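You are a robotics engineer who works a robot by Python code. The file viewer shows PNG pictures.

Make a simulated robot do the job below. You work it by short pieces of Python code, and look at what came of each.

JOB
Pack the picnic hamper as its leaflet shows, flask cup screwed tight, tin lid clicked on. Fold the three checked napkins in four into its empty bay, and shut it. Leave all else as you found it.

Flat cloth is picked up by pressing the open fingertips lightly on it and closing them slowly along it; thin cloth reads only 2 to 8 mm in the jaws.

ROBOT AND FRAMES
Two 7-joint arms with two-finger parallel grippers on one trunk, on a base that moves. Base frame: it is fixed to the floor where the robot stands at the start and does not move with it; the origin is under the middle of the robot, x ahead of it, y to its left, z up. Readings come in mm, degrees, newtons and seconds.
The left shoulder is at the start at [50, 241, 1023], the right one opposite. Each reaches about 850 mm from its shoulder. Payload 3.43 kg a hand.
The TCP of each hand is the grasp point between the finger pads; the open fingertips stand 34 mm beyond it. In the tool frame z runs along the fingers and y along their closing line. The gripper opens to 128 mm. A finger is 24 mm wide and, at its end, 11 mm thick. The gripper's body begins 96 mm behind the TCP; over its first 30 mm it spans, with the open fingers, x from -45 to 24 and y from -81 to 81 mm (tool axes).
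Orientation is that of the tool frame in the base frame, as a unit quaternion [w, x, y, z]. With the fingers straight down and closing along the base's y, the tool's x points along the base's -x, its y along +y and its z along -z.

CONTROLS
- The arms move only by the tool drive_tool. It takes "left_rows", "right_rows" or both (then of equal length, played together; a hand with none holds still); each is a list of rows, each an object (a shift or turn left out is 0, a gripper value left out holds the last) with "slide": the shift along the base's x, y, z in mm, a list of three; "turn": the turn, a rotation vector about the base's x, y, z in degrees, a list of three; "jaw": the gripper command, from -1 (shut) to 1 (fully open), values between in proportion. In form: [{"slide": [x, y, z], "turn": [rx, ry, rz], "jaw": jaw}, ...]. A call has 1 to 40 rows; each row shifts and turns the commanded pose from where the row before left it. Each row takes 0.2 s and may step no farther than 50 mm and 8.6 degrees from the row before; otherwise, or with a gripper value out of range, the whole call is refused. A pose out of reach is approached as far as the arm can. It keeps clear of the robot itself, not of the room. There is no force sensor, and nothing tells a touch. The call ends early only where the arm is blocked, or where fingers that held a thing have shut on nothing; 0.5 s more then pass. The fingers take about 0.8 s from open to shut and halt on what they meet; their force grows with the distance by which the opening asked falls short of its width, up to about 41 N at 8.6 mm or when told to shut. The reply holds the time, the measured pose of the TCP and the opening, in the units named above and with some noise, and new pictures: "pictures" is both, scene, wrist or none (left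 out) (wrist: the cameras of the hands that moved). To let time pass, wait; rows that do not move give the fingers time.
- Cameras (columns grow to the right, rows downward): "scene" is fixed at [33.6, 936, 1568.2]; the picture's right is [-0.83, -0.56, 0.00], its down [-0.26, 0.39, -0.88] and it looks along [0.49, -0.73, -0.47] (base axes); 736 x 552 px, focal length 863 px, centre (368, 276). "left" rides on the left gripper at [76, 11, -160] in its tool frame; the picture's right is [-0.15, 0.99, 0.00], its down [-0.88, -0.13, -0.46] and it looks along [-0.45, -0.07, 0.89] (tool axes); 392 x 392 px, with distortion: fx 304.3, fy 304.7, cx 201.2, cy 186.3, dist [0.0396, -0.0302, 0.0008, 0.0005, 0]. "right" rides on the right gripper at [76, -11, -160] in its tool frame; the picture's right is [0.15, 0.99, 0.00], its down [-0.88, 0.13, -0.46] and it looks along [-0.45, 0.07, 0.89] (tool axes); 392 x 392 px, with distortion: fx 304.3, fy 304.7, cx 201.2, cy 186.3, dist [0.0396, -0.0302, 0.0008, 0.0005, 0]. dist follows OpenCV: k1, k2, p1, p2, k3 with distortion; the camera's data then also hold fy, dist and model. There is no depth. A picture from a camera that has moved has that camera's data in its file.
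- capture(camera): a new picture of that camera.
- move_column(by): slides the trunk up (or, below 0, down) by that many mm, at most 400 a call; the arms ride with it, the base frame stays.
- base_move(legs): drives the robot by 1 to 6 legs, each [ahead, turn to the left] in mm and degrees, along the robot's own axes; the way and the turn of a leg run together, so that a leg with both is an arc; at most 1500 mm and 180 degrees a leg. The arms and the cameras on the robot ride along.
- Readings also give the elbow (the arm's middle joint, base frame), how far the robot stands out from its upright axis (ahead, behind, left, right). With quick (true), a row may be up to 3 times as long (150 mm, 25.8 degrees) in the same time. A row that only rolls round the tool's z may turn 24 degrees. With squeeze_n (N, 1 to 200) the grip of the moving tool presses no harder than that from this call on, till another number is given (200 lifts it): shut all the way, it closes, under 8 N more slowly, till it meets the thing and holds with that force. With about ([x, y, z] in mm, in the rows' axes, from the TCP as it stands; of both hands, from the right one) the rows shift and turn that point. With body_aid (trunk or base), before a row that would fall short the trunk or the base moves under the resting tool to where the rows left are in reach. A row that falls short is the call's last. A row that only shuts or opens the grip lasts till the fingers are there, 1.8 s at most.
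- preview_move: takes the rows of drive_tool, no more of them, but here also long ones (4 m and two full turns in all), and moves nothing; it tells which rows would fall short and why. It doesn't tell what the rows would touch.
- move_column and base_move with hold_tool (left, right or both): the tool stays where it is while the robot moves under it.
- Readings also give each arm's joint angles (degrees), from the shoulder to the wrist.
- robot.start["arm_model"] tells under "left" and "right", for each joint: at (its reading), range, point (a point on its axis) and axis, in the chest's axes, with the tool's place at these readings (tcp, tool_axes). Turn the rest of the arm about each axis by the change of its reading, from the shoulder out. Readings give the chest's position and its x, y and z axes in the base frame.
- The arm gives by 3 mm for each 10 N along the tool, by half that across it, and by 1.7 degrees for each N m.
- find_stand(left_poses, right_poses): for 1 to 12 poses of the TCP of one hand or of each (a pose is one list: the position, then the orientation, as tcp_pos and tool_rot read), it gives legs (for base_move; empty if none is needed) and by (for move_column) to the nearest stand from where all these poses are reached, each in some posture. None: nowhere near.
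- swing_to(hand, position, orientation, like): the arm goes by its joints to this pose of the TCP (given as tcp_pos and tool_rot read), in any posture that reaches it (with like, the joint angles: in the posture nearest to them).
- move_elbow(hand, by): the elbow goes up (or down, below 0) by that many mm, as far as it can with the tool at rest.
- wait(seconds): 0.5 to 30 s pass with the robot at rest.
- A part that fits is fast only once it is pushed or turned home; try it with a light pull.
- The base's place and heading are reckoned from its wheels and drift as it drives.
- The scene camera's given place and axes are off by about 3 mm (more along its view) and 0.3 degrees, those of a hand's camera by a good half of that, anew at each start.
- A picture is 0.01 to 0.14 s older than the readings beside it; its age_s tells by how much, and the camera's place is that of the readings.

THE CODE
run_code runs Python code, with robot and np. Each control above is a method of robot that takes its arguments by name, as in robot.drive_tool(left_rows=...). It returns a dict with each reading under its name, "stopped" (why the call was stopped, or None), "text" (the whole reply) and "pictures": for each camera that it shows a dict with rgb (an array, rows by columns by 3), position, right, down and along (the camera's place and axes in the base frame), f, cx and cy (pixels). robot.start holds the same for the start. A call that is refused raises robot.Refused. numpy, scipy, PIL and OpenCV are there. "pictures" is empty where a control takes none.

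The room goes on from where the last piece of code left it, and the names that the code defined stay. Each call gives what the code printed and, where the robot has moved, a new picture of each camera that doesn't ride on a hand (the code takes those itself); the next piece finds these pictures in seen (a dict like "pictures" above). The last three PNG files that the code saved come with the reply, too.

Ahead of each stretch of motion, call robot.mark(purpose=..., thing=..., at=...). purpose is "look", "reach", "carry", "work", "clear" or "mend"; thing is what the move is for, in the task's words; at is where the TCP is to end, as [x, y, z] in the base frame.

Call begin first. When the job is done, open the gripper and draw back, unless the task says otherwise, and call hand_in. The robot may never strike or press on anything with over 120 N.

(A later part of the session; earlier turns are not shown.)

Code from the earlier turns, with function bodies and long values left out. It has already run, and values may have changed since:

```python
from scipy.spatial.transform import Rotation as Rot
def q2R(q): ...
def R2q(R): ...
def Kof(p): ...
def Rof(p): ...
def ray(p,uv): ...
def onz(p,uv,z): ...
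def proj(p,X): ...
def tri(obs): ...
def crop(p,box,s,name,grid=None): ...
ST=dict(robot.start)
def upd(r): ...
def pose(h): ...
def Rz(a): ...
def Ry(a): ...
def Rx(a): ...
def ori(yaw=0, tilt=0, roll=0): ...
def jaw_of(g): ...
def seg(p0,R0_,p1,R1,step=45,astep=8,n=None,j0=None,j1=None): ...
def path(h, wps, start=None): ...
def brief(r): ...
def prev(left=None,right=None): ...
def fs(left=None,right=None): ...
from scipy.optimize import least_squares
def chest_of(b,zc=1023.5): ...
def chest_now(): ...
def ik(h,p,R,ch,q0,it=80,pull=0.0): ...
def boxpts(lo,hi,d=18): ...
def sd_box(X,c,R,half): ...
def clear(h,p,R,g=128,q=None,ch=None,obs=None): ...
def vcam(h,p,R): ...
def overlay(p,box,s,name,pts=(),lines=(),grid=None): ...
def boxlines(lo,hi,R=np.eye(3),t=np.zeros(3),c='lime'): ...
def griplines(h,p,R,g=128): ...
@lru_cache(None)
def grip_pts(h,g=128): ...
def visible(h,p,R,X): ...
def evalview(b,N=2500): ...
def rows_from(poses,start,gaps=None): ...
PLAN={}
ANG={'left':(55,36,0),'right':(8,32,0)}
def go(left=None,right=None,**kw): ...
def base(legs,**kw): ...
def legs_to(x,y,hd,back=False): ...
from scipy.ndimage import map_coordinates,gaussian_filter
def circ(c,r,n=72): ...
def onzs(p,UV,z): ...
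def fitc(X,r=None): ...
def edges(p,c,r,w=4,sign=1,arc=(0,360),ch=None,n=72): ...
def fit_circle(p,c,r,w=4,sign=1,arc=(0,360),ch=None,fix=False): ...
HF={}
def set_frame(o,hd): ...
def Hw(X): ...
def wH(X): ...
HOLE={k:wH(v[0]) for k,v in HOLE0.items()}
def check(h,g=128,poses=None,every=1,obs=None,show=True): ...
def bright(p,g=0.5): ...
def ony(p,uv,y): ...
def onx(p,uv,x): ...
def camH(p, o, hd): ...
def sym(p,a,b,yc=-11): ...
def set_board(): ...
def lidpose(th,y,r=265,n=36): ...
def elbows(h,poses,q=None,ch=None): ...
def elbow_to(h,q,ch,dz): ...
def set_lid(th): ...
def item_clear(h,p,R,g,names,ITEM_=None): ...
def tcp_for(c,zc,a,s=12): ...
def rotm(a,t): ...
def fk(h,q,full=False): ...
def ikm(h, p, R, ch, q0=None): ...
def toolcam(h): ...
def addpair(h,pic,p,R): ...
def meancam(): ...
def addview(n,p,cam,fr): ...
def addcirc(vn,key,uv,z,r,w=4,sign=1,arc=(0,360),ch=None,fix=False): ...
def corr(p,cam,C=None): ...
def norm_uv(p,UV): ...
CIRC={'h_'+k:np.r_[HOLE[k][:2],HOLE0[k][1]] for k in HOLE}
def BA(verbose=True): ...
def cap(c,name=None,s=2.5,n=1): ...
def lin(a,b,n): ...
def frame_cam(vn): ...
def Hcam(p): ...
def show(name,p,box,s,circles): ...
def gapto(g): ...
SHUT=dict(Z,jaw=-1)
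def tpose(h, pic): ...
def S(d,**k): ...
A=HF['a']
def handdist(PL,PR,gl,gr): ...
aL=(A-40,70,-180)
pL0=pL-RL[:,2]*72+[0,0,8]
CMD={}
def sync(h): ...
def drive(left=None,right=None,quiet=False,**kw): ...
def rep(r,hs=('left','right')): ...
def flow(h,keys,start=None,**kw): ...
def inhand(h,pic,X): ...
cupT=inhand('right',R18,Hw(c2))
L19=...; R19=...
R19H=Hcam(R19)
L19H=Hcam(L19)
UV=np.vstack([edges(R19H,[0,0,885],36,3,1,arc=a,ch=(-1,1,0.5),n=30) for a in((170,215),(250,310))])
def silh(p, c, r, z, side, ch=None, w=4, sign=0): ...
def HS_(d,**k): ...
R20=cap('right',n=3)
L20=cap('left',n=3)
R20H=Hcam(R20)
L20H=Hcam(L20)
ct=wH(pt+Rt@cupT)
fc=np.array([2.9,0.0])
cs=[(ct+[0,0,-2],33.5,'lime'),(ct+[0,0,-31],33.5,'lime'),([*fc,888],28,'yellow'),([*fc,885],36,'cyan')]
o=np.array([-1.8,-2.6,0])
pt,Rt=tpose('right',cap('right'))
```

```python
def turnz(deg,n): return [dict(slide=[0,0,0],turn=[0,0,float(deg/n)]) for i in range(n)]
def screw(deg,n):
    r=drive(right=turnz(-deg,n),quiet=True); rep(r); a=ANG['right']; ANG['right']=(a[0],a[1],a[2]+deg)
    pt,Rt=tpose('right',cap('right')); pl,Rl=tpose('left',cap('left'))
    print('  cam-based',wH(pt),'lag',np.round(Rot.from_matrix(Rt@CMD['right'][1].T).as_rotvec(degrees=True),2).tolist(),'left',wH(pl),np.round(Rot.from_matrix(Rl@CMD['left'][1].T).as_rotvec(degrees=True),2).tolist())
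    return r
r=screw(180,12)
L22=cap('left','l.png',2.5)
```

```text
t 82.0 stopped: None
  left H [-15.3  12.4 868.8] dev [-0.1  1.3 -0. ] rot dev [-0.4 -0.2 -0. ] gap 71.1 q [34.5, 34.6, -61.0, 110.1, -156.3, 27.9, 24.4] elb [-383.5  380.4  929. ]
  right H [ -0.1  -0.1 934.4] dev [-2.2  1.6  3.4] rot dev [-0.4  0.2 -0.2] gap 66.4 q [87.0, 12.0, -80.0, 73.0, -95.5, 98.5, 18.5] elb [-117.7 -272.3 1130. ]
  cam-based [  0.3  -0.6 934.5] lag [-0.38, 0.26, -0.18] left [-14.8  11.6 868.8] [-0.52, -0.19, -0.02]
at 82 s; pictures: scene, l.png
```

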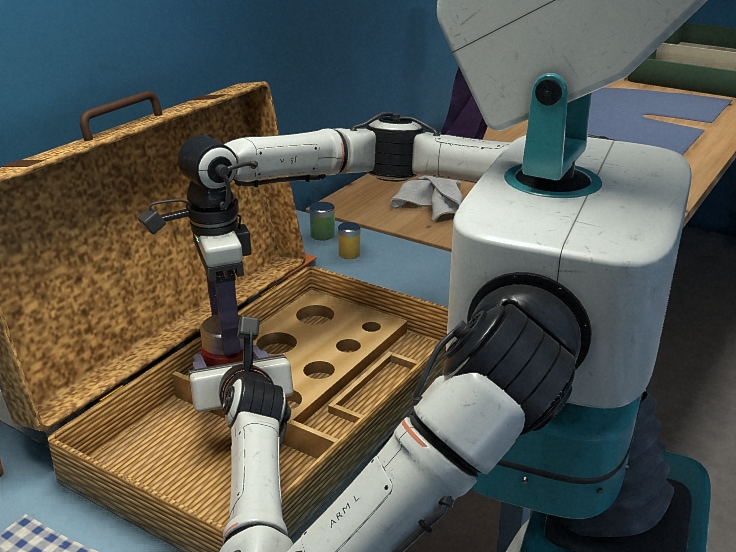

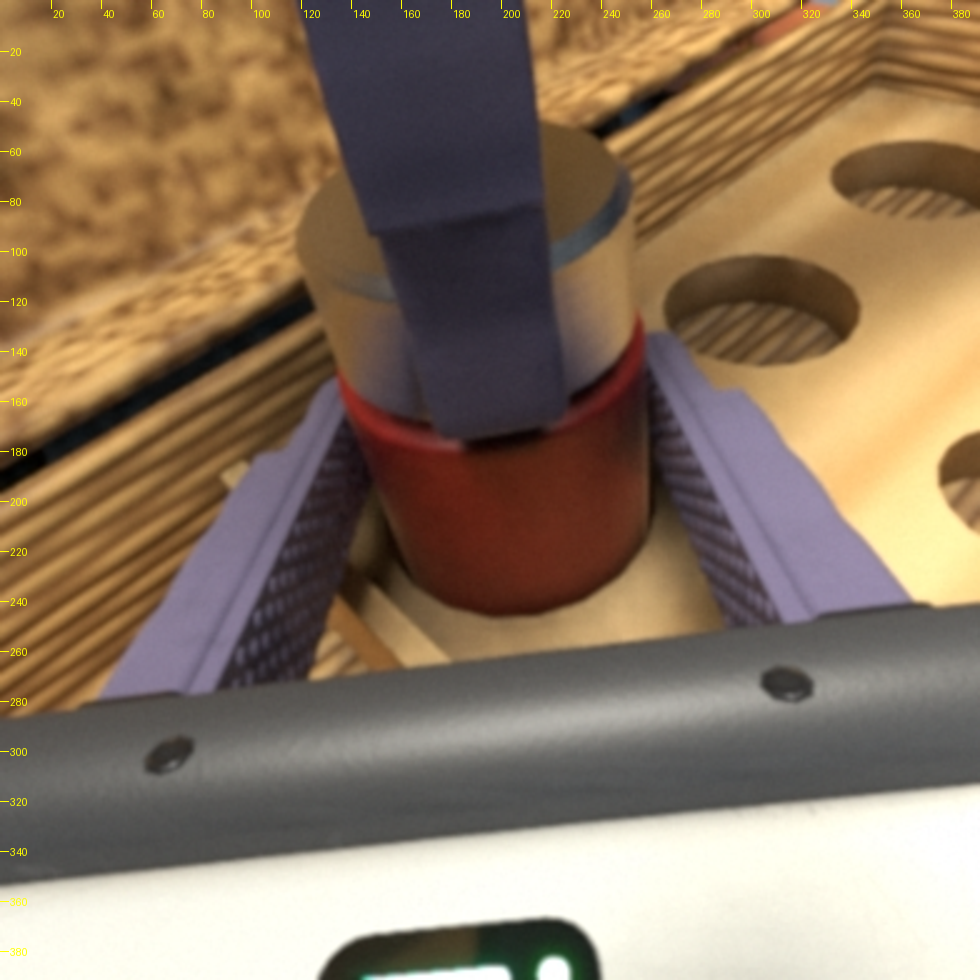

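```python
r=screw(80,5)
for i in range(2):
    lag=Rot.from_matrix(pose('right')[1]@CMD['right'][1].T).as_rotvec(degrees=True)[2]
    if lag>1.0 or r['stopped']: break
    r=screw(33,3)
L23=cap('left','l.png',2.5)
```

```text
t 83.6 stopped: None
  left H [-15.1  12.1 869. ] dev [0.1 1.  0.2] rot dev [-0.2  0.   0.1] gap 71.1 q [34.7, 34.4, -61.1, 110.2, -156.3, 28.5, 24.5] elb [-382.5  380.4  930. ]
  right H [ -0.    1.1 933.7] dev [-2.1  2.8  2.7] rot dev [ 0.6  0.3 -0.2] gap 66.4 q [85.6, 12.1, -77.9, 73.3, -96.9, 99.1, 98.4] elb [-117.8 -273.3 1123. ]
  cam-based [  0.6   1.2 933.7] lag [0.38, 0.33, -0.17] left [-14.5  11.4 869.1] [-0.25, -0.02, 0.05]
t 84.6 stopped: None
  left H [-15.1  11.9 869. ] dev [0.1 0.8 0.2] rot dev [-0.1 -0.   0.2] gap 71.1 q [34.5, 34.3, -61.0, 110.3, -156.6, 28.8, 24.5] elb [-383.5  379.4  929. ]
  right H [  0.4   1.4 933.3] dev [-1.7  3.1  2.3] rot dev [ 0.5 -0.  -0.1] gap 66.4 q [85.0, 12.1, -77.0, 73.6, -98.0, 99.4, 131.5] elb [-117.8 -273.3 1120. ]
  cam-based [  1.3   1.7 933.3] lag [0.45, 0.02, -0.22] left [-14.6  11.2 869.1] [-0.15, -0.06, 0.12]
t 85.5 stopped: None
  left H [-15.2  11.7 869. ] dev [-0.   0.6  0.2] rot dev [-0.  -0.1  0.1] gap 71.1 q [34.5, 34.3, -61.0, 110.3, -156.6, 28.8, 24.4] elb [-383.5  379.4  929. ]
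  right H [  1.1   1.3 933. ] dev [-1.  3.  2.] rot dev [ 0.6 -0.3 -0.2] gap 66.4 q [84.3, 12.0, -76.0, 73.7, -99.1, 100.0, 164.4] elb [-117.7 -272.3 1117. ]
  cam-based [  2.3   1.4 932.8] lag [0.39, -0.23, -0.17] left [-14.7  11.  869.1] [-0.03, -0.14, 0.09]
at 86 s; pictures: scene, l.png
```

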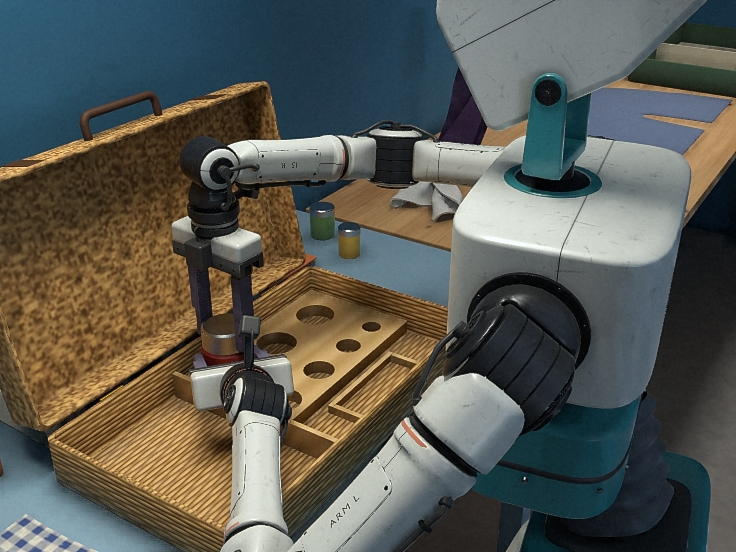

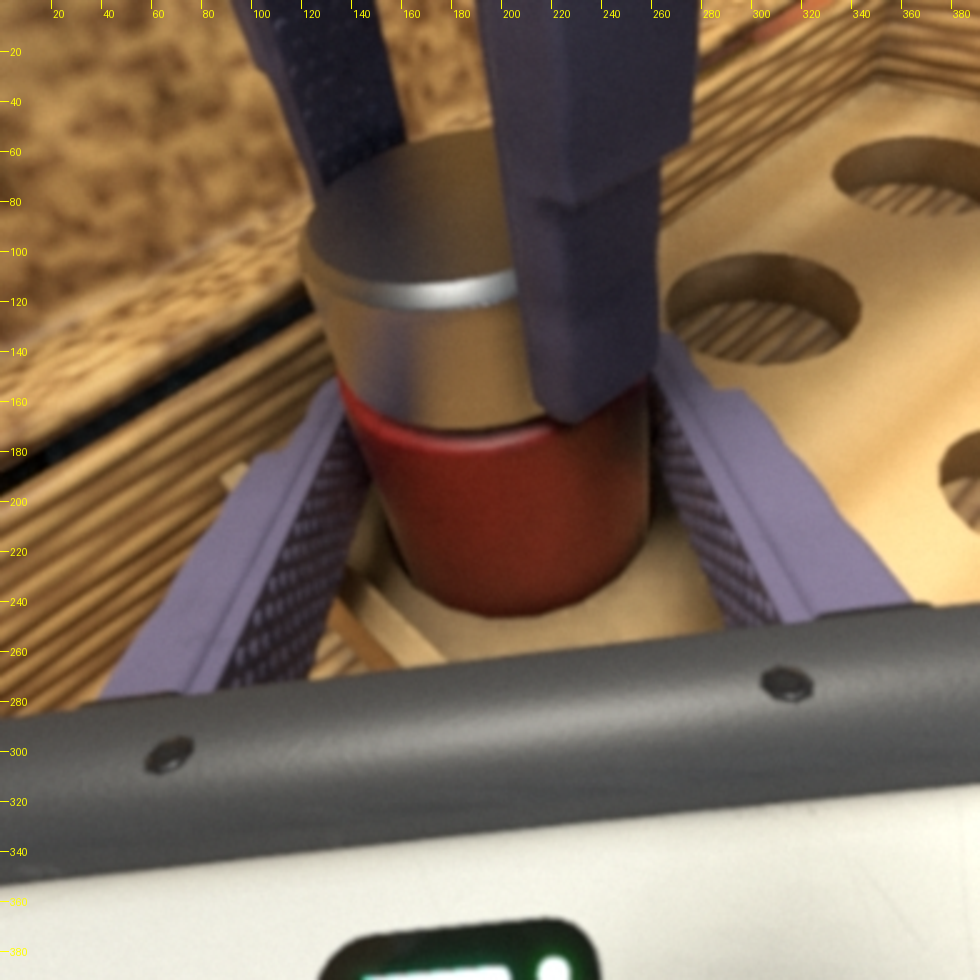

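```python
rows=[HS_([0.3,-0.6,2.5],jaw=jaw_of(82)),gapto(82)]+turnz(180,8)
drive(right=rows); a=ANG['right']; ANG['right']=(a[0],a[1],a[2]-180)
drive(right=[SHUT,HS_([0,0,-2])])
for i in range(3):
    r=screw(30,3)
    lag=Rot.from_matrix(pose('right')[1]@CMD['right'][1].T).as_rotvec(degrees=True)[2]
    if lag>0.8 or r['stopped']: break
L24=cap('left','l.png',2.5)
```

```text
t 88.0 stopped: None
  right H [  2.2  -0.3 933.6] dev [-0.2  2.   0.1] rot dev [-0.2 -0.1 -0.3] gap 82.3 q [88.0, 12.3, -81.7, 73.0, -94.3, 97.1, -15.4] elb [-116.8 -273.3 1135. ]
t 89.1 stopped: None
  right H [  0.3  -0.3 933.6] dev [-2.1  2.   2.1] rot dev [-0.2  0.   0. ] gap 66.4 q [87.9, 12.4, -81.7, 73.4, -94.2, 97.1, -15.4] elb [-116.8 -274.3 1134. ]
t 90.1 stopped: None
  left H [-15.5  11.9 868.7] dev [-0.3  0.8 -0.1] rot dev [-0.3 -0.4  0.1] gap 71.1 q [34.2, 34.4, -60.9, 110.2, -156.9, 28.2, 24.4] elb [-384.5  379.4  928. ]
  right H [  0.3   0.1 933.3] dev [-2.1  2.4  1.8] rot dev [-0.2  0.3  0.1] gap 66.4 q [87.6, 12.1, -81.2, 72.9, -94.4, 97.5, 14.3] elb [-116.7 -272.3 1133. ]
  cam-based [  0.8  -0.3 933.4] lag [-0.27, 0.33, 0.05] left [-15.1  11.1 868.8] [-0.3, -0.39, 0.07]
t 91.0 stopped: None
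  left H [-15.4  11.9 868.8] dev [-0.2  0.8 -0. ] rot dev [-0.2 -0.3 -0. ] gap 71.1 q [34.3, 34.3, -60.9, 110.2, -156.8, 28.3, 24.4] elb [-384.5  379.4  928. ]
  right H [  0.4   0.1 933. ] dev [-2.   2.4  1.5] rot dev [0.1 0.5 0.1] gap 66.4 q [87.2, 12.3, -80.6, 72.9, -94.7, 97.7, 44.1] elb [-116.8 -273.3 1131. ]
  cam-based [  0.7   0.  933.1] lag [0.08, 0.51, 0.06] left [-14.9  11.1 868.8] [-0.27, -0.31, 0.08]
t 92.0 stopped: None
  left H [-15.2  11.8 868.9] dev [-0.   0.7  0.1] rot dev [-0.2 -0.2  0.1] gap 71.1 q [34.3, 34.3, -60.9, 110.3, -156.7, 28.5, 24.6] elb [-383.5  379.4  929. ]
  right H [  0.7   0.2 932.8] dev [-1.7  2.5  1.3] rot dev [ 0.5  0.6 -0.1] gap 66.4 q [86.7, 12.4, -79.9, 73.1, -95.2, 97.8, 74.2] elb [-117.8 -274.3 1129. ]
  cam-based [  1.1   0.1 933. ] lag [0.4, 0.52, -0.15] left [-14.7  11.1 868.9] [-0.29, -0.17, 0.15]
at 92 s; pictures: scene, l.png
```

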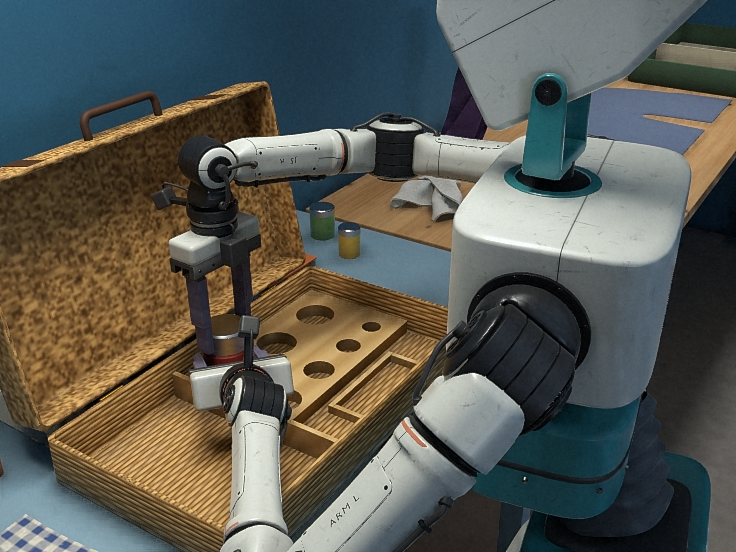

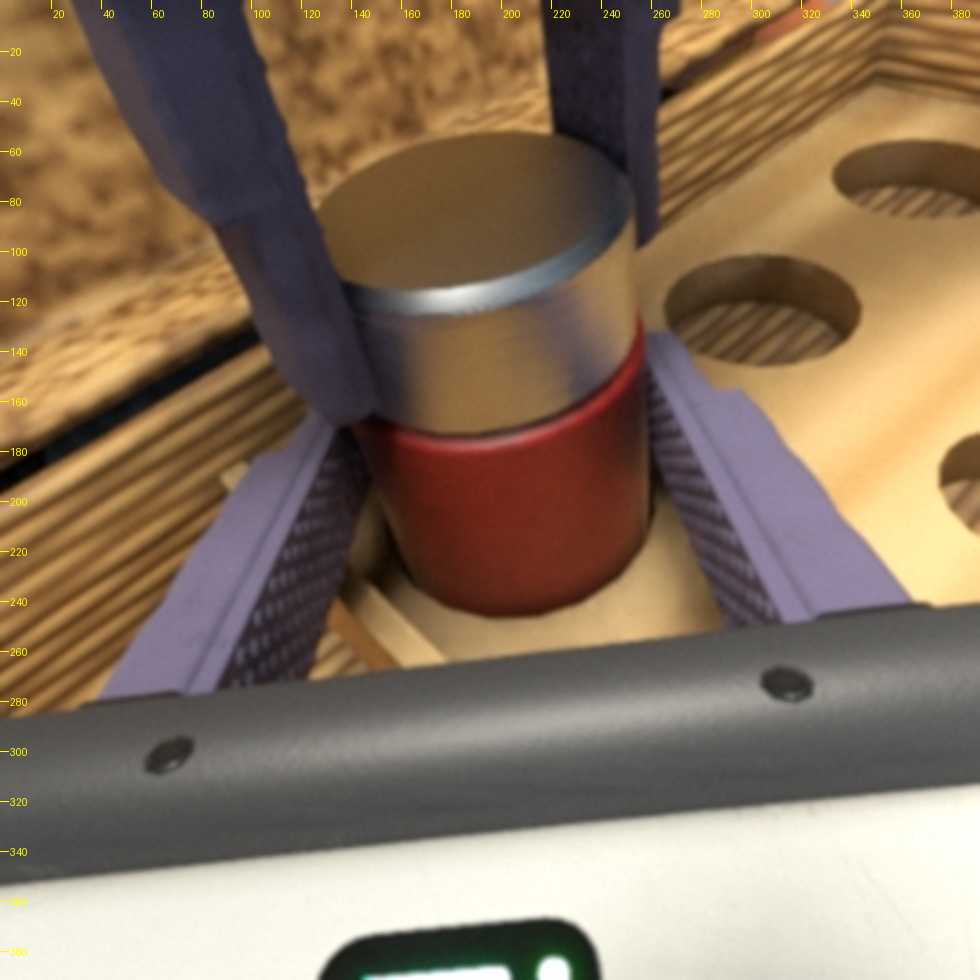

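```python
for i in range(2):
    r=screw(46,4)
    lag=Rot.from_matrix(pose('right')[1]@CMD['right'][1].T).as_rotvec(degrees=True)[2]
    if lag>0.8 or r['stopped']: break
L25=cap('left','l.png',2.5)
```

```text
t 93.1 stopped: None
  left H [-15.1  11.8 868.9] dev [0.1 0.7 0.1] rot dev [-0.3 -0.   0.1] gap 71.1 q [34.4, 34.3, -60.9, 110.3, -156.6, 28.5, 24.5] elb [-383.5  379.4  929. ]
  right H [  0.8   0.4 932.4] dev [-1.6  2.7  0.9] rot dev [ 0.7  0.1 -0. ] gap 66.4 q [86.0, 12.6, -78.9, 73.8, -96.4, 98.0, 120.5] elb [-117.8 -275.3 1125. ]
  cam-based [  1.5   0.5 932.3] lag [0.56, -0.01, -0.11] left [-14.5  11.1 868.9] [-0.32, -0.09, 0.13]
t 94.3 stopped: None
  left H [-15.   11.6 869.1] dev [0.2 0.5 0.3] rot dev [ 0.  -0.   0.1] gap 71.1 q [34.9, 34.4, -61.0, 110.6, -156.2, 29.2, 24.5] elb [-381.5  380.4  928. ]
  right H [  1.2   0.1 932. ] dev [-1.2  2.4  0.5] rot dev [ 0.6 -0.4  0.1] gap 66.4 q [85.0, 12.5, -77.0, 74.1, -98.1, 99.3, 166.4] elb [-117.8 -275.3 1118. ]
  cam-based [  2.4   0.2 932.1] lag [0.5, -0.33, 0.01] left [-14.5  11.  869.2] [-0.1, 0.03, 0.07]
at 94 s; pictures: scene, l.png
```

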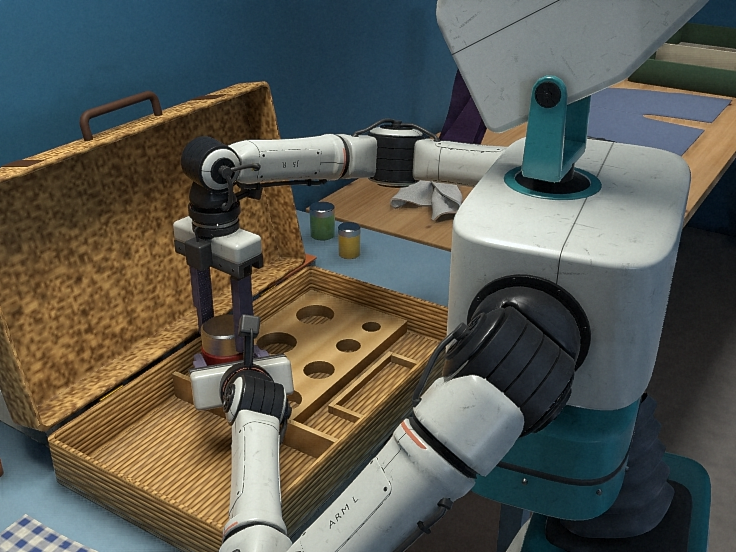

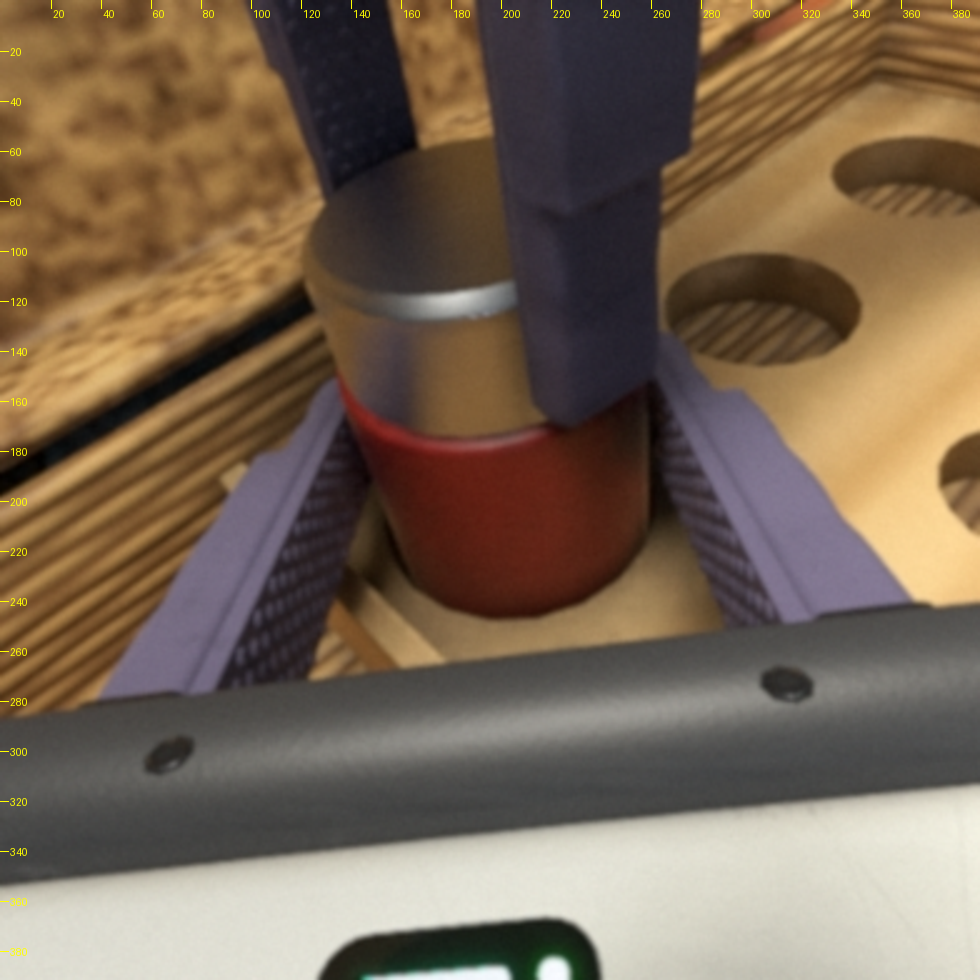

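```python
rows=[HS_([-0.8,-0.3,1.5],jaw=jaw_of(82)),gapto(82)]+turnz(207,9)
drive(right=rows); a=ANG['right']; ANG['right']=(a[0],a[1],a[2]-207)
drive(right=[SHUT,HS_([0,0,-2.5])])
for i in range(4):
    r=screw(30,3)
    lag=Rot.from_matrix(pose('right')[1]@CMD['right'][1].T).as_rotvec(degrees=True)[2]
    if lag>0.6 or r['stopped']: break
L26=cap('left','l.png',2.5)
```

```text
t 96.9 stopped: None
  right H [  1.4  -0.5 933.2] dev [-0.2  2.1  0.2] rot dev [-0.3 -0.2 -0.1] gap 82.3 q [88.8, 12.5, -82.6, 73.4, -93.5, 96.6, -40.3] elb [-116.8 -274.3 1136. ]
t 98.2 stopped: None
  right H [  0.1  -0.4 933.3] dev [-1.5  2.2  2.8] rot dev [-0.3 -0.2 -0.2] gap 66.1 q [88.7, 12.4, -82.6, 73.6, -93.6, 96.7, -39.9] elb [-116.8 -274.3 1136. ]
t 99.2 stopped: None
  left H [-15.4  12.  868.6] dev [-0.2  0.9 -0.2] rot dev [-0.2 -0.5 -0.3] gap 71.1 q [34.7, 34.6, -61.1, 110.3, -156.3, 28.0, 24.2] elb [-383.5  380.4  928. ]
  right H [ -0.   -0.2 933. ] dev [-1.6  2.4  2.5] rot dev [-0.2 -0.1  0.1] gap 66.1 q [88.4, 12.4, -82.2, 73.4, -93.7, 96.9, -10.5] elb [-116.8 -274.3 1135. ]
  cam-based [  0.5  -0.8 933.1] lag [-0.26, 0.03, 0.18] left [-14.7  11.3 868.7] [-0.28, -0.52, -0.21]
t 100.1 stopped: None
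  left H [-15.7  12.2 868.5] dev [-0.5  1.1 -0.3] rot dev [ 0.1 -0.  -1.5] gap 70.3 q [36.7, 35.5, -62.7, 110.0, -153.4, 27.3, 23.1] elb [-378.4  385.4  935. ]
  right H [ -0.    0.6 932.1] dev [-1.6  3.2  1.6] rot dev [-0.4 -0.2  1.8] gap 66.9 q [88.2, 12.2, -81.9, 73.4, -94.2, 97.2, 18.0] elb [-116.8 -273.3 1133. ]
  cam-based [  0.6   0.2 932.4] lag [-0.46, -0.12, 1.81] left [-15.1  11.6 868.5] [0.03, -0.06, -1.48]
at 100 s; pictures: scene, l.png
```

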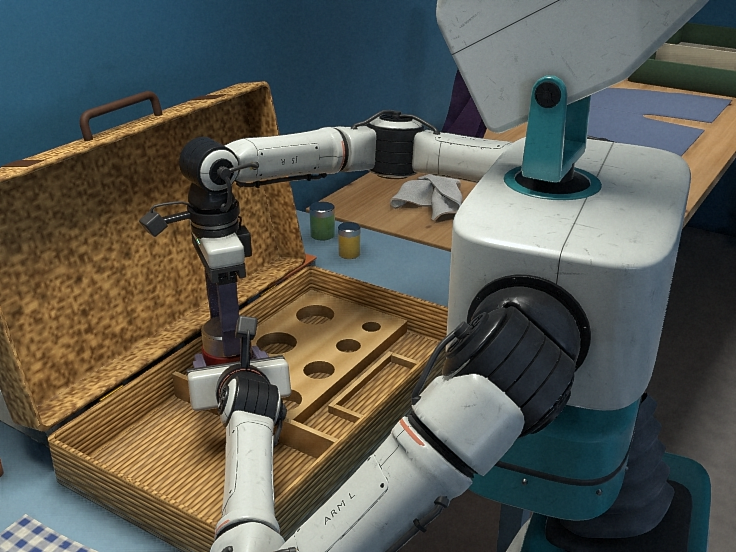

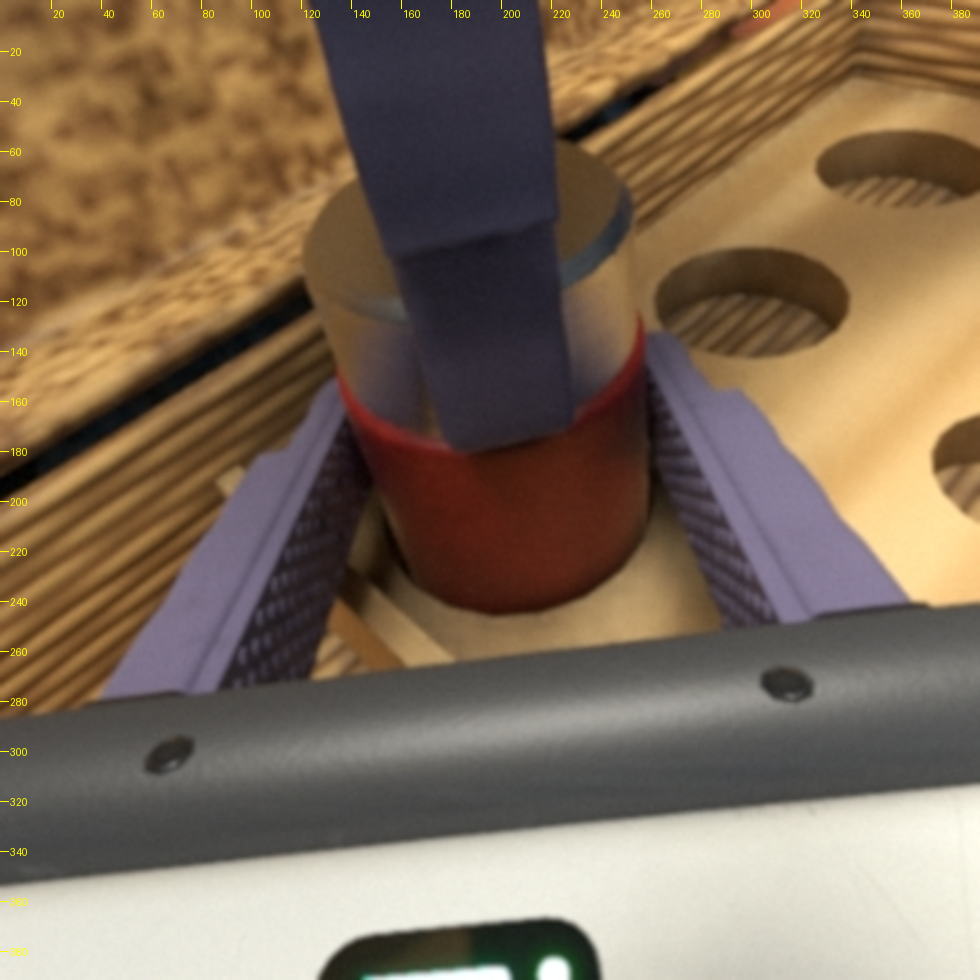

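```python
r=screw(16,2)
L27=cap('left','l.png',2.5)
```

```text
t 100.8 stopped: None
  left H [-15.7  12.2 868.5] dev [-0.5  1.1 -0.3] rot dev [ 0.1 -0.1 -1.6] gap 70.3 q [36.8, 35.6, -62.8, 110.0, -153.3, 27.2, 23.0] elb [-378.4  386.3  936. ]
  right H [  0.1   0.3 931.6] dev [-1.5  2.9  1.1] rot dev [-0.5  0.1  1.9] gap 66.4 q [88.0, 12.0, -81.6, 73.0, -94.3, 97.6, 33.7] elb [-116.7 -272.3 1132. ]
  cam-based [  0.4   0.2 931.6] lag [-0.53, 0.2, 1.87] left [-15.   11.6 868.5] [0.08, -0.05, -1.57]
at 101 s; pictures: scene, l.png
```

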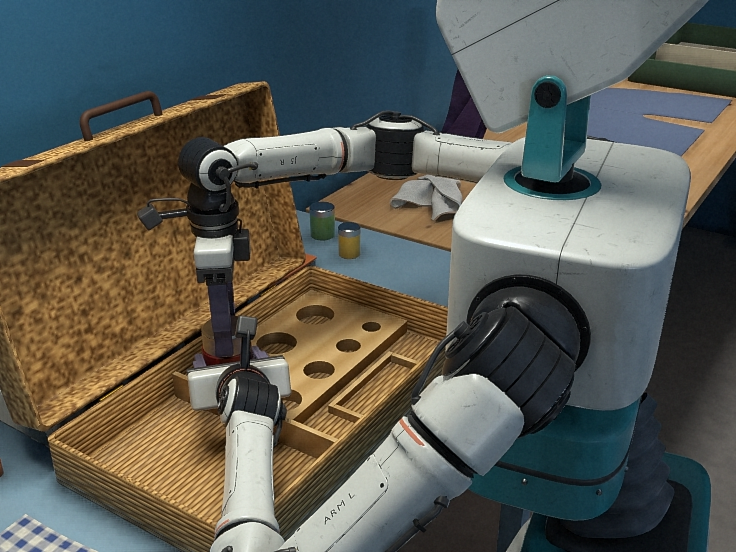

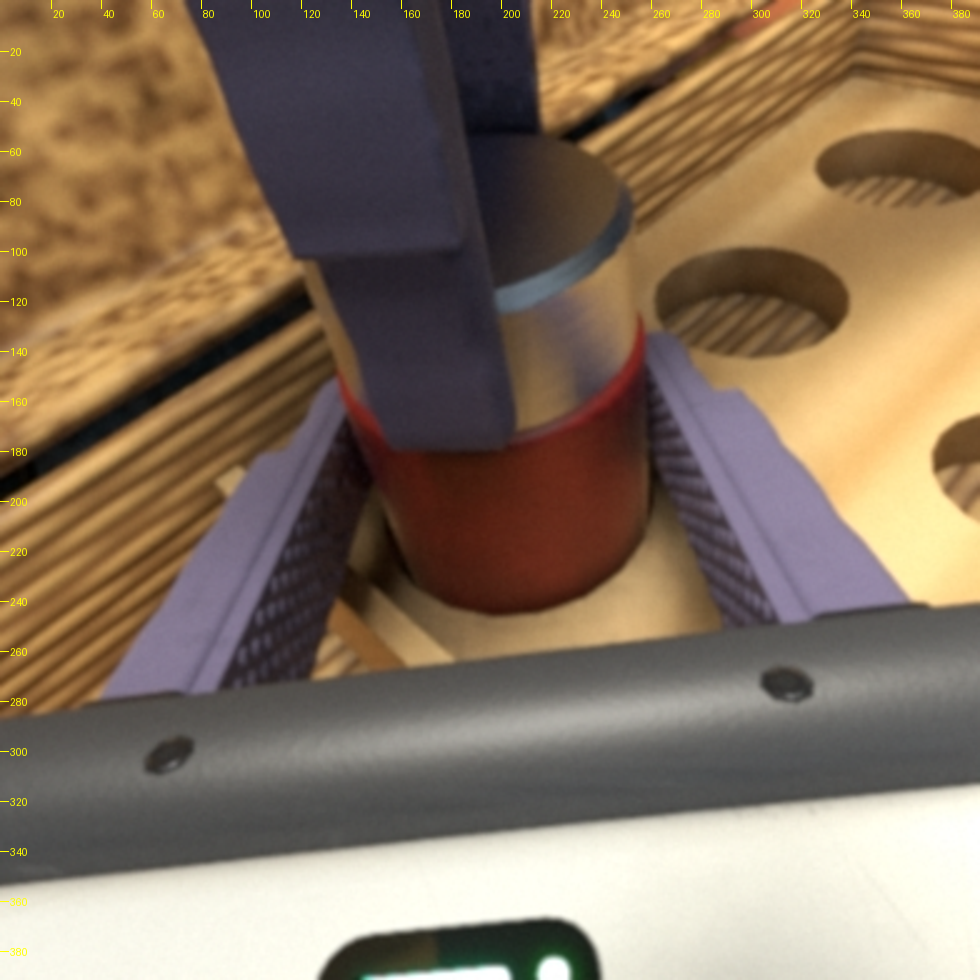

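```python
def ok(w,m=10): return min(v[0] for v in w.values())>=m
robot.mark(purpose='clear',thing='flask cup',at=Hw([0,0,990]).tolist())
drive(right=[gapto(86)],quiet=True); drive(left=[gapto(82)],quiet=True)
sync('right'); sync('left'); print(ANG)
aT=(A,0,180); pT=Hw([-226.8,-394.5,965])
rr=flow('right',[(Hw([0,0,985]),ANG['right']),(Hw([-60,-110,1000]),(A,0,160)),(pT,aT)],step=44,gap=92)
lr=flow('left',[(pL0,aL),(Hw([-100,220,1040]),(A-12,48,-180))],n=len(rr))
w1=check('right',92);w2=check('left',82); r=prev(lr,rr); print(handdist(PLAN['left'],PLAN['right'],82,92))
r=prev(right=rr+[S([0,0,-40]),S([0,0,-40])])
```

```text
{'left': (np.float64(-39.009293963230604), np.float64(70.0), np.float64(-180.0)), 'right': (np.float64(0.9907060367693943), np.float64(0.0), np.float64(145.0))}
right n 12 {'lid': (33, 0), 'table': (139, 11), 'wall': (269, 0), 'handle': (70, 0), 'board': (131, 0), 'div': (90, 0), 'back': (69, 0), 'front': (74, 11), 'insert': (111, 0), 'leftw': (222, 0), 'rightw': (69, 10)} q [ 84.9 107.8 -69.9 141.6 -77.   98.2  45.1]
left n 12 {'lid': (46, 0), 'table': (63, 0), 'wall': (333, 0), 'handle': (301, 11), 'board': (109, 0), 'div': (7, 0), 'back': (30, 0), 'front': (27, 0), 'insert': (27, 0), 'leftw': (28, 0), 'rightw': (248, 0)} q [  59.5   63.7  -41.7  138.3 -117.9   79.    44.4]
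every row is in reach
[42, 62, 61, 77, 120, 174, 229, 285, 332, 376, 421, 467]
every row is in reach
at 102 s; pictures: scene
```

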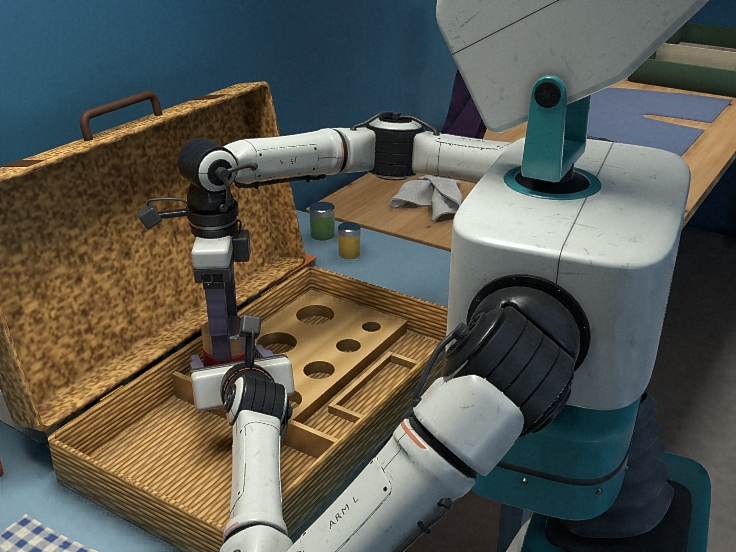

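```python
robot.mark(purpose='reach',thing='first tumbler',at=Hw([-226.8,-394.5,885]).tolist())
go(lr,rr)
R28=sync('right'); sync('left'); R28H=Hcam(R28)
c,r_,e,_=fit_circle(R28H,[-226.8,-394.5,877],32.6,3,-1); print(c,r_,e, wH(CMD['right'][0]))
show('a.png',R28H,(100,50,300,220),5,[(c,r_,'lime'),([c[0],c[1],798],28,'cyan')])
```

```text
t 105.2 stopped: None
  left H [-100.8  221.7 1040.4] dev [-0.8  1.7  0.4] rot dev [ 0.   0.1 -0. ] gap 82.3 q [53.3, 60.9, -34.5, 138.4, -118.8, 82.4, 41.9] elb [-420.8  479.1 1059. ]
  right H [-226.9 -394.9  964.4] dev [-0.1 -0.4 -0.6] rot dev [ 0.3 -0.2 -0.2] gap 92.1 q [92.5, 107.8, -76.8, 141.8, -78.1, 99.8, 45.3] elb [-450.3 -590.6 1143. ]
[-226.2 -393.7  877. ] 32.915060100257264 0.11241489515064984 [-226.4 -394.9  964.6]
at 105 s; pictures: scene, a.png
```

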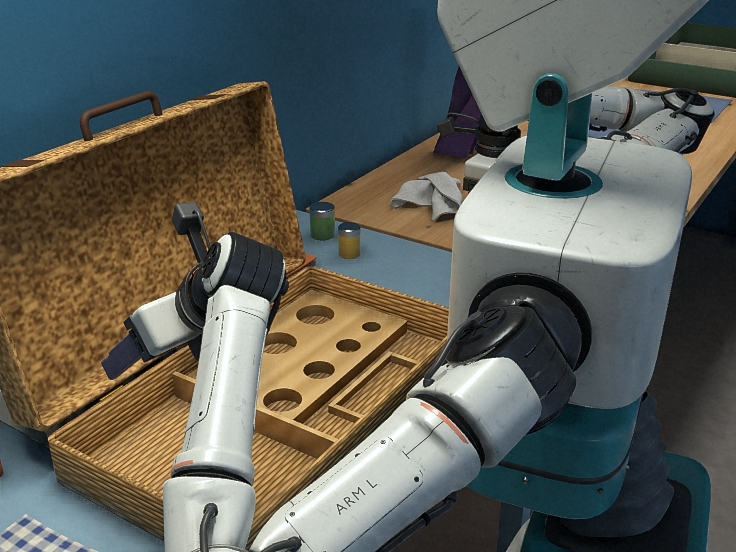

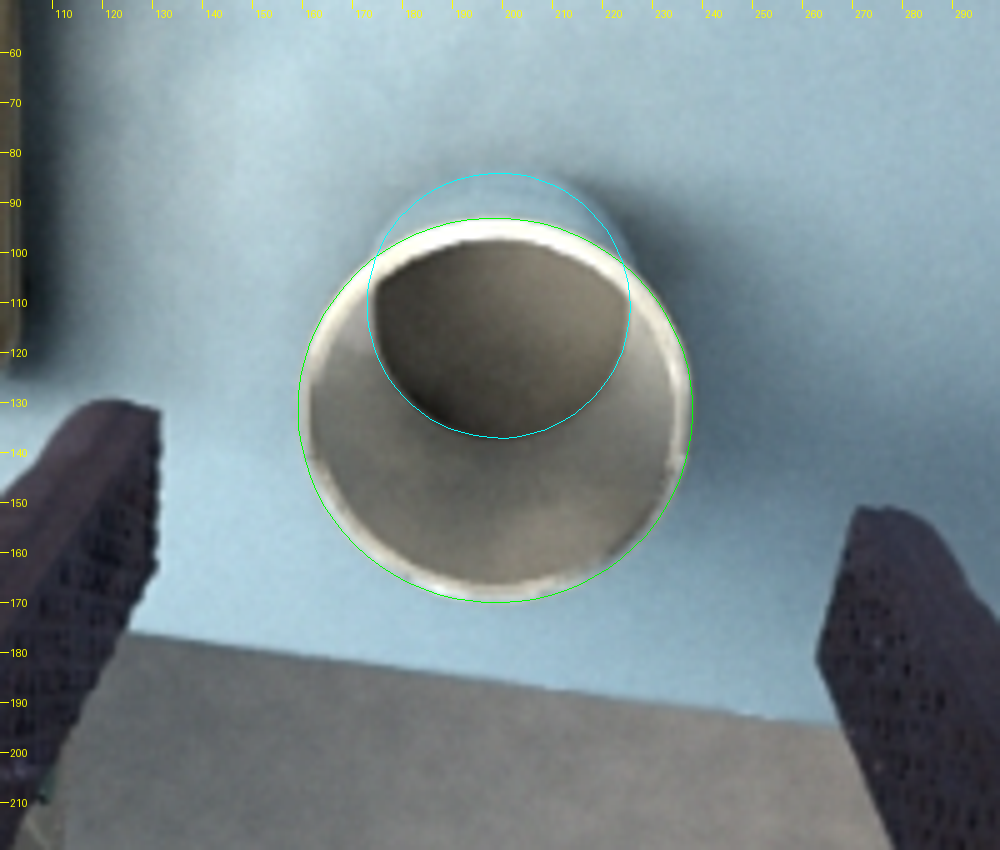

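```python
pG=Hw([-226.2,-393.7,887])
go(right=flow('right',[(pG,aT)],step=28))
drive(right=[SHUT],squeeze_n=25)
R29=cap('right'); c,r_,e,_=fit_circle(Hcam(R29),[-226.2,-393.7,877],32.8,2.5,-1); itemT=inhand('right',R29,Hw(c)); print(c,r_,e,'in tool',itemT)
if 60<ST['right_finger_gap']<68:
    h=HOLE['t1']; tgt=Hw([h[0],h[1],887+10+22+18])
    rr=flow('right',[(pG+[0,0,70],aT),(Hw([-190,-340,985]),aT),(Hw([-40,-150,985]),aT),(tgt+[0,0,20],aT),(tgt,aT)],step=44)
    w=check('right',66); r=prev(right=rr)
    if ok(w) and 'every' in r['text']:
        robot.mark(purpose='carry',thing='first tumbler',at=Hw([h[0],h[1],897]).tolist())
        go(right=rr); R30=cap('right','r.png',3,n=3)
```

```text
t 106.2 stopped: None
  right H [-226.4 -393.6  886.9] dev [-0.2  0.1 -0.1] rot dev [-0.1  0.2  0.2] gap 92.1 q [85.0, 108.1, -90.7, 143.0, -93.3, 85.7, 44.8] elb [-451.3 -590.5 1148. ]
t 107.7 stopped: None
  right H [-226.4 -393.5  886.9] dev [-0.2  0.2 -0.1] rot dev [-0.1  0.1  0.2] gap 65.0 q [84.9, 108.1, -90.7, 143.0, -93.4, 85.6, 44.9] elb [-451.3 -590.5 1148. ]
[-227.8 -393.5  877. ] 33.565591443815336 0.3399597593081083 in tool [-2.   0.1 10. ]
ik err 0 2.9 [ 90.1 107.9 -83.7 142.  -84.4  94.1  44.4]
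right n 11 {'lid': (13, 10), 'table': (104, 0), 'wall': (256, 10), 'handle': (70, 9), 'board': (139, 10), 'div': (133, 10), 'back': (53, 10), 'front': (60, 0), 'insert': (75, 10), 'leftw': (338, 10), 'rightw': (58, 0)} q [ 89.3  32.8 -83.4  90.  -90.6  96.3  67.2]
every row is in reach
t 110.4 stopped: None
  right H [   0.  -114.2  936.9] dev [ 0.1  1.2 -0.1] rot dev [-0.1 -0.   0.2] gap 65.0 q [89.2, 32.5, -83.3, 89.8, -90.7, 96.3, 67.1] elb [-133.6 -381.  1140. ]
at 110 s; pictures: scene, r.png
```

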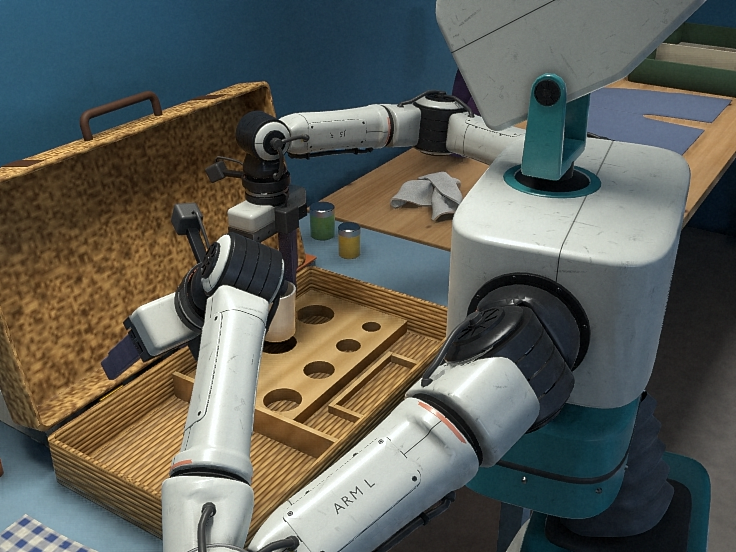

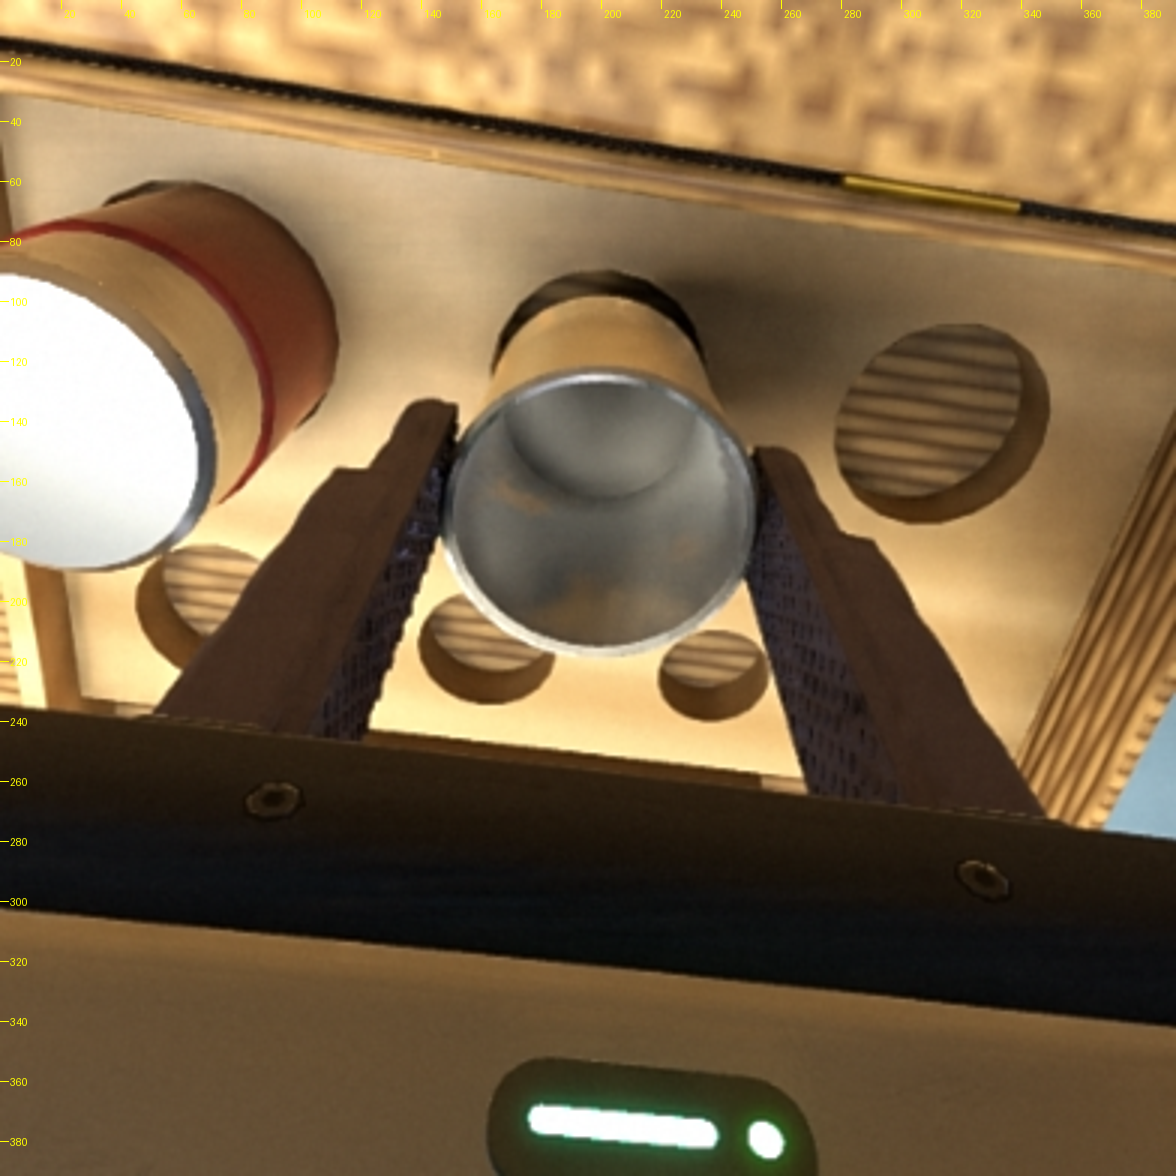

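```python
R30H=Hcam(R30); pt,Rt=tpose('right',R30); print(wH(pt))
for k,arc in(('t2',(0,360)),('t1',(-65,65)),('black',(60,300)),('yellow',(90,270))):
    c,r_,e,UV=fit_circle(R30H,HOLE[k],CIRC['h_'+k][2]+.2,2.5,1,arc,fix=(k!='t2')); print(k,c,HOLE[k],round(r_,1),round(e,2))
zf=pt[2]-887+797.5
UV=edges(R30H,[0,-114.5,zf],29,2.5,-1,arc=(-60,60)); print('foot',zf,fitc(onzs(R30H,UV,zf)))
for dz in(-10,-8):
    UV=edges(R30H,[0,-114.5,pt[2]+dz],30.7,2,1,n=90); print('rim inner',fitc(onzs(R30H,UV,pt[2]+dz)))
UV=edges(R30H,[0,-114.5,zf+3],27,2.5,0,arc=(110,250)); print('floor',fitc(onzs(R30H,UV,zf+3)))
```

```text
[   0.6 -114.2  937. ]
t2 [   1.  -219.7  828. ] [   0.  -220.3  828. ] 32.2 0.14
Traceback (most recent call last):
  File "code73", line 4, in <module>
    c,r_,e,UV=fit_circle(R30H,HOLE[k],CIRC['h_'+k][2]+.2,2.5,1,arc,fix=(k!='t2')); print(k,c,HOLE[k],round(r_,1),round(e,2))
              ~~~~~~~~~~^^^^^^^^^^^^^^^^^^^^^^^^^^^^^^^^^^^^^^^^^^^^^^^^^^^^^^^^^
  File "code17", line 25, in fit_circle
    UV=edges(p,c,r,ww,sign,arc,ch); v,e=fitc(onzs(p,UV,c[2]),r if fix else None); c[:2]=v[:2]; r=v[2]
                                        ~~~~^^^^^^^^^^^^^^^^^^^^^^^^^^^^^^^^^^^^
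  File "code17", line 7, in fitc
    c0=X[:,:2].mean(0); r0=np.linalg.norm(X[:,:2]-c0,axis=1).mean()
       ~^^^^^^
IndexError: too many indices for array: array is 1-dimensional, but 2 were indexed
at 110 s; pictures: none, as the robot has not moved
```

```python
def fitc(X,r=None,c0=None):
    if c0 is None:
        Am=np.c_[2*X[:,:2],np.ones(len(X))]; c0=np.linalg.lstsq(Am,(X[:,:2]**2).sum(1),rcond=None)[0][:2]
    c0=np.array(c0[:2],float); r0=np.linalg.norm(X[:,:2]-c0,axis=1).mean()
    if r is None:
        s=least_squares(lambda v:np.linalg.norm(X[:,:2]-v[:2],axis=1)-v[2],np.r_[c0,r0],loss='cauchy',f_scale=0.5); return s.x,round(float(np.median(np.abs(s.fun))),2)
    s=least_squares(lambda v:np.linalg.norm(X[:,:2]-v[:2],axis=1)-r,c0,loss='cauchy',f_scale=0.5); return np.r_[s.x,r],round(float(np.median(np.abs(s.fun))),2)
def fit_circle(p,c,r,w=4,sign=1,arc=(0,360),ch=None,fix=False):
    c=np.array(c,float)
    for ww in(w,min(w,3),min(w,2.5)):
        UV=edges(p,c,r,ww,sign,arc,ch)
        if len(UV)<6: return c,r,9.9,UV
        v,e=fitc(onzs(p,UV,c[2]),r if fix else None,c); c[:2]=v[:2]; r=v[2]
    return c,round(float(r),2),e,UV
for k,arc in(('t1',(-65,65)),('black',(60,300)),('yellow',(90,270))):
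    c,r_,e,UV=fit_circle(R30H,HOLE[k],CIRC['h_'+k][2]+.2,2.5,1,arc,fix=True); print(k,c,HOLE[k],r_,e)
zf=pt[2]-887+797.5
print('foot',fit_circle(R30H,[0,-114.5,zf],29,2.5,-1,arc=(-60,60))[:3])
for dz in(-10,-8): print('rim inner',fit_circle(R30H,[0,-114.5,pt[2]+dz],30.7,2,1)[:3])
print('floor',fit_circle(R30H,[0,-114.5,zf+3],27,2.5,0,arc=(110,250))[:3])
```

```text
t1 [   0.6 -114.1  828. ] [  -0.1 -115.3  828. ] 31.98 0.12
black [ -98.8 -169.3  828. ] [-100.  -170.5  828. ] 19.48 0.12
yellow [-98.8 -89.3 828. ] [-100.   -90.8  828. ] 23.61 0.12
foot (array([  -1.4, -114.6,  847.5]), 30.76, 0.12)
rim inner (array([  -0.3, -114.5,  927. ]), 29.57, 0.11)
rim inner (array([   0.6, -114.4,  929. ]), 29.22, 0.11)
floor (array([   1. , -114.4,  850.5]), 28.03, 0.23)
at 110 s; pictures: none, as the robot has not moved
```

```python
drive(right=[HS_([0.1,0.3,-12]),HS_([0,0,-12]),HS_([0,0,-9]),HS_([0,0,-6]),HS_([0,0,-3])])
dz=pose('right')[0][2]-CMD['right'][0][2]
if dz<5: drive(right=[gapto(84)],squeeze_n=200)
R31=cap('right','r.png',2)
```

```text
t 111.5 stopped: None
  right H [   0.6 -114.9  896.3] dev [0.6 0.1 1.3] rot dev [-0.   0.1  0.2] gap 65.0 q [85.3, 32.8, -85.1, 90.0, -93.9, 92.4, 66.8] elb [-134.7 -383.  1122. ]
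t 112.3 stopped: None
  right H [   0.5 -114.8  895.2] dev [0.5 0.2 0.2] rot dev [-0.1 -0.   0.2] gap 84.0 q [85.2, 32.8, -85.2, 90.0, -94.0, 92.3, 66.9] elb [-134.7 -382.9 1121. ]
at 112 s; pictures: scene, r.png
```

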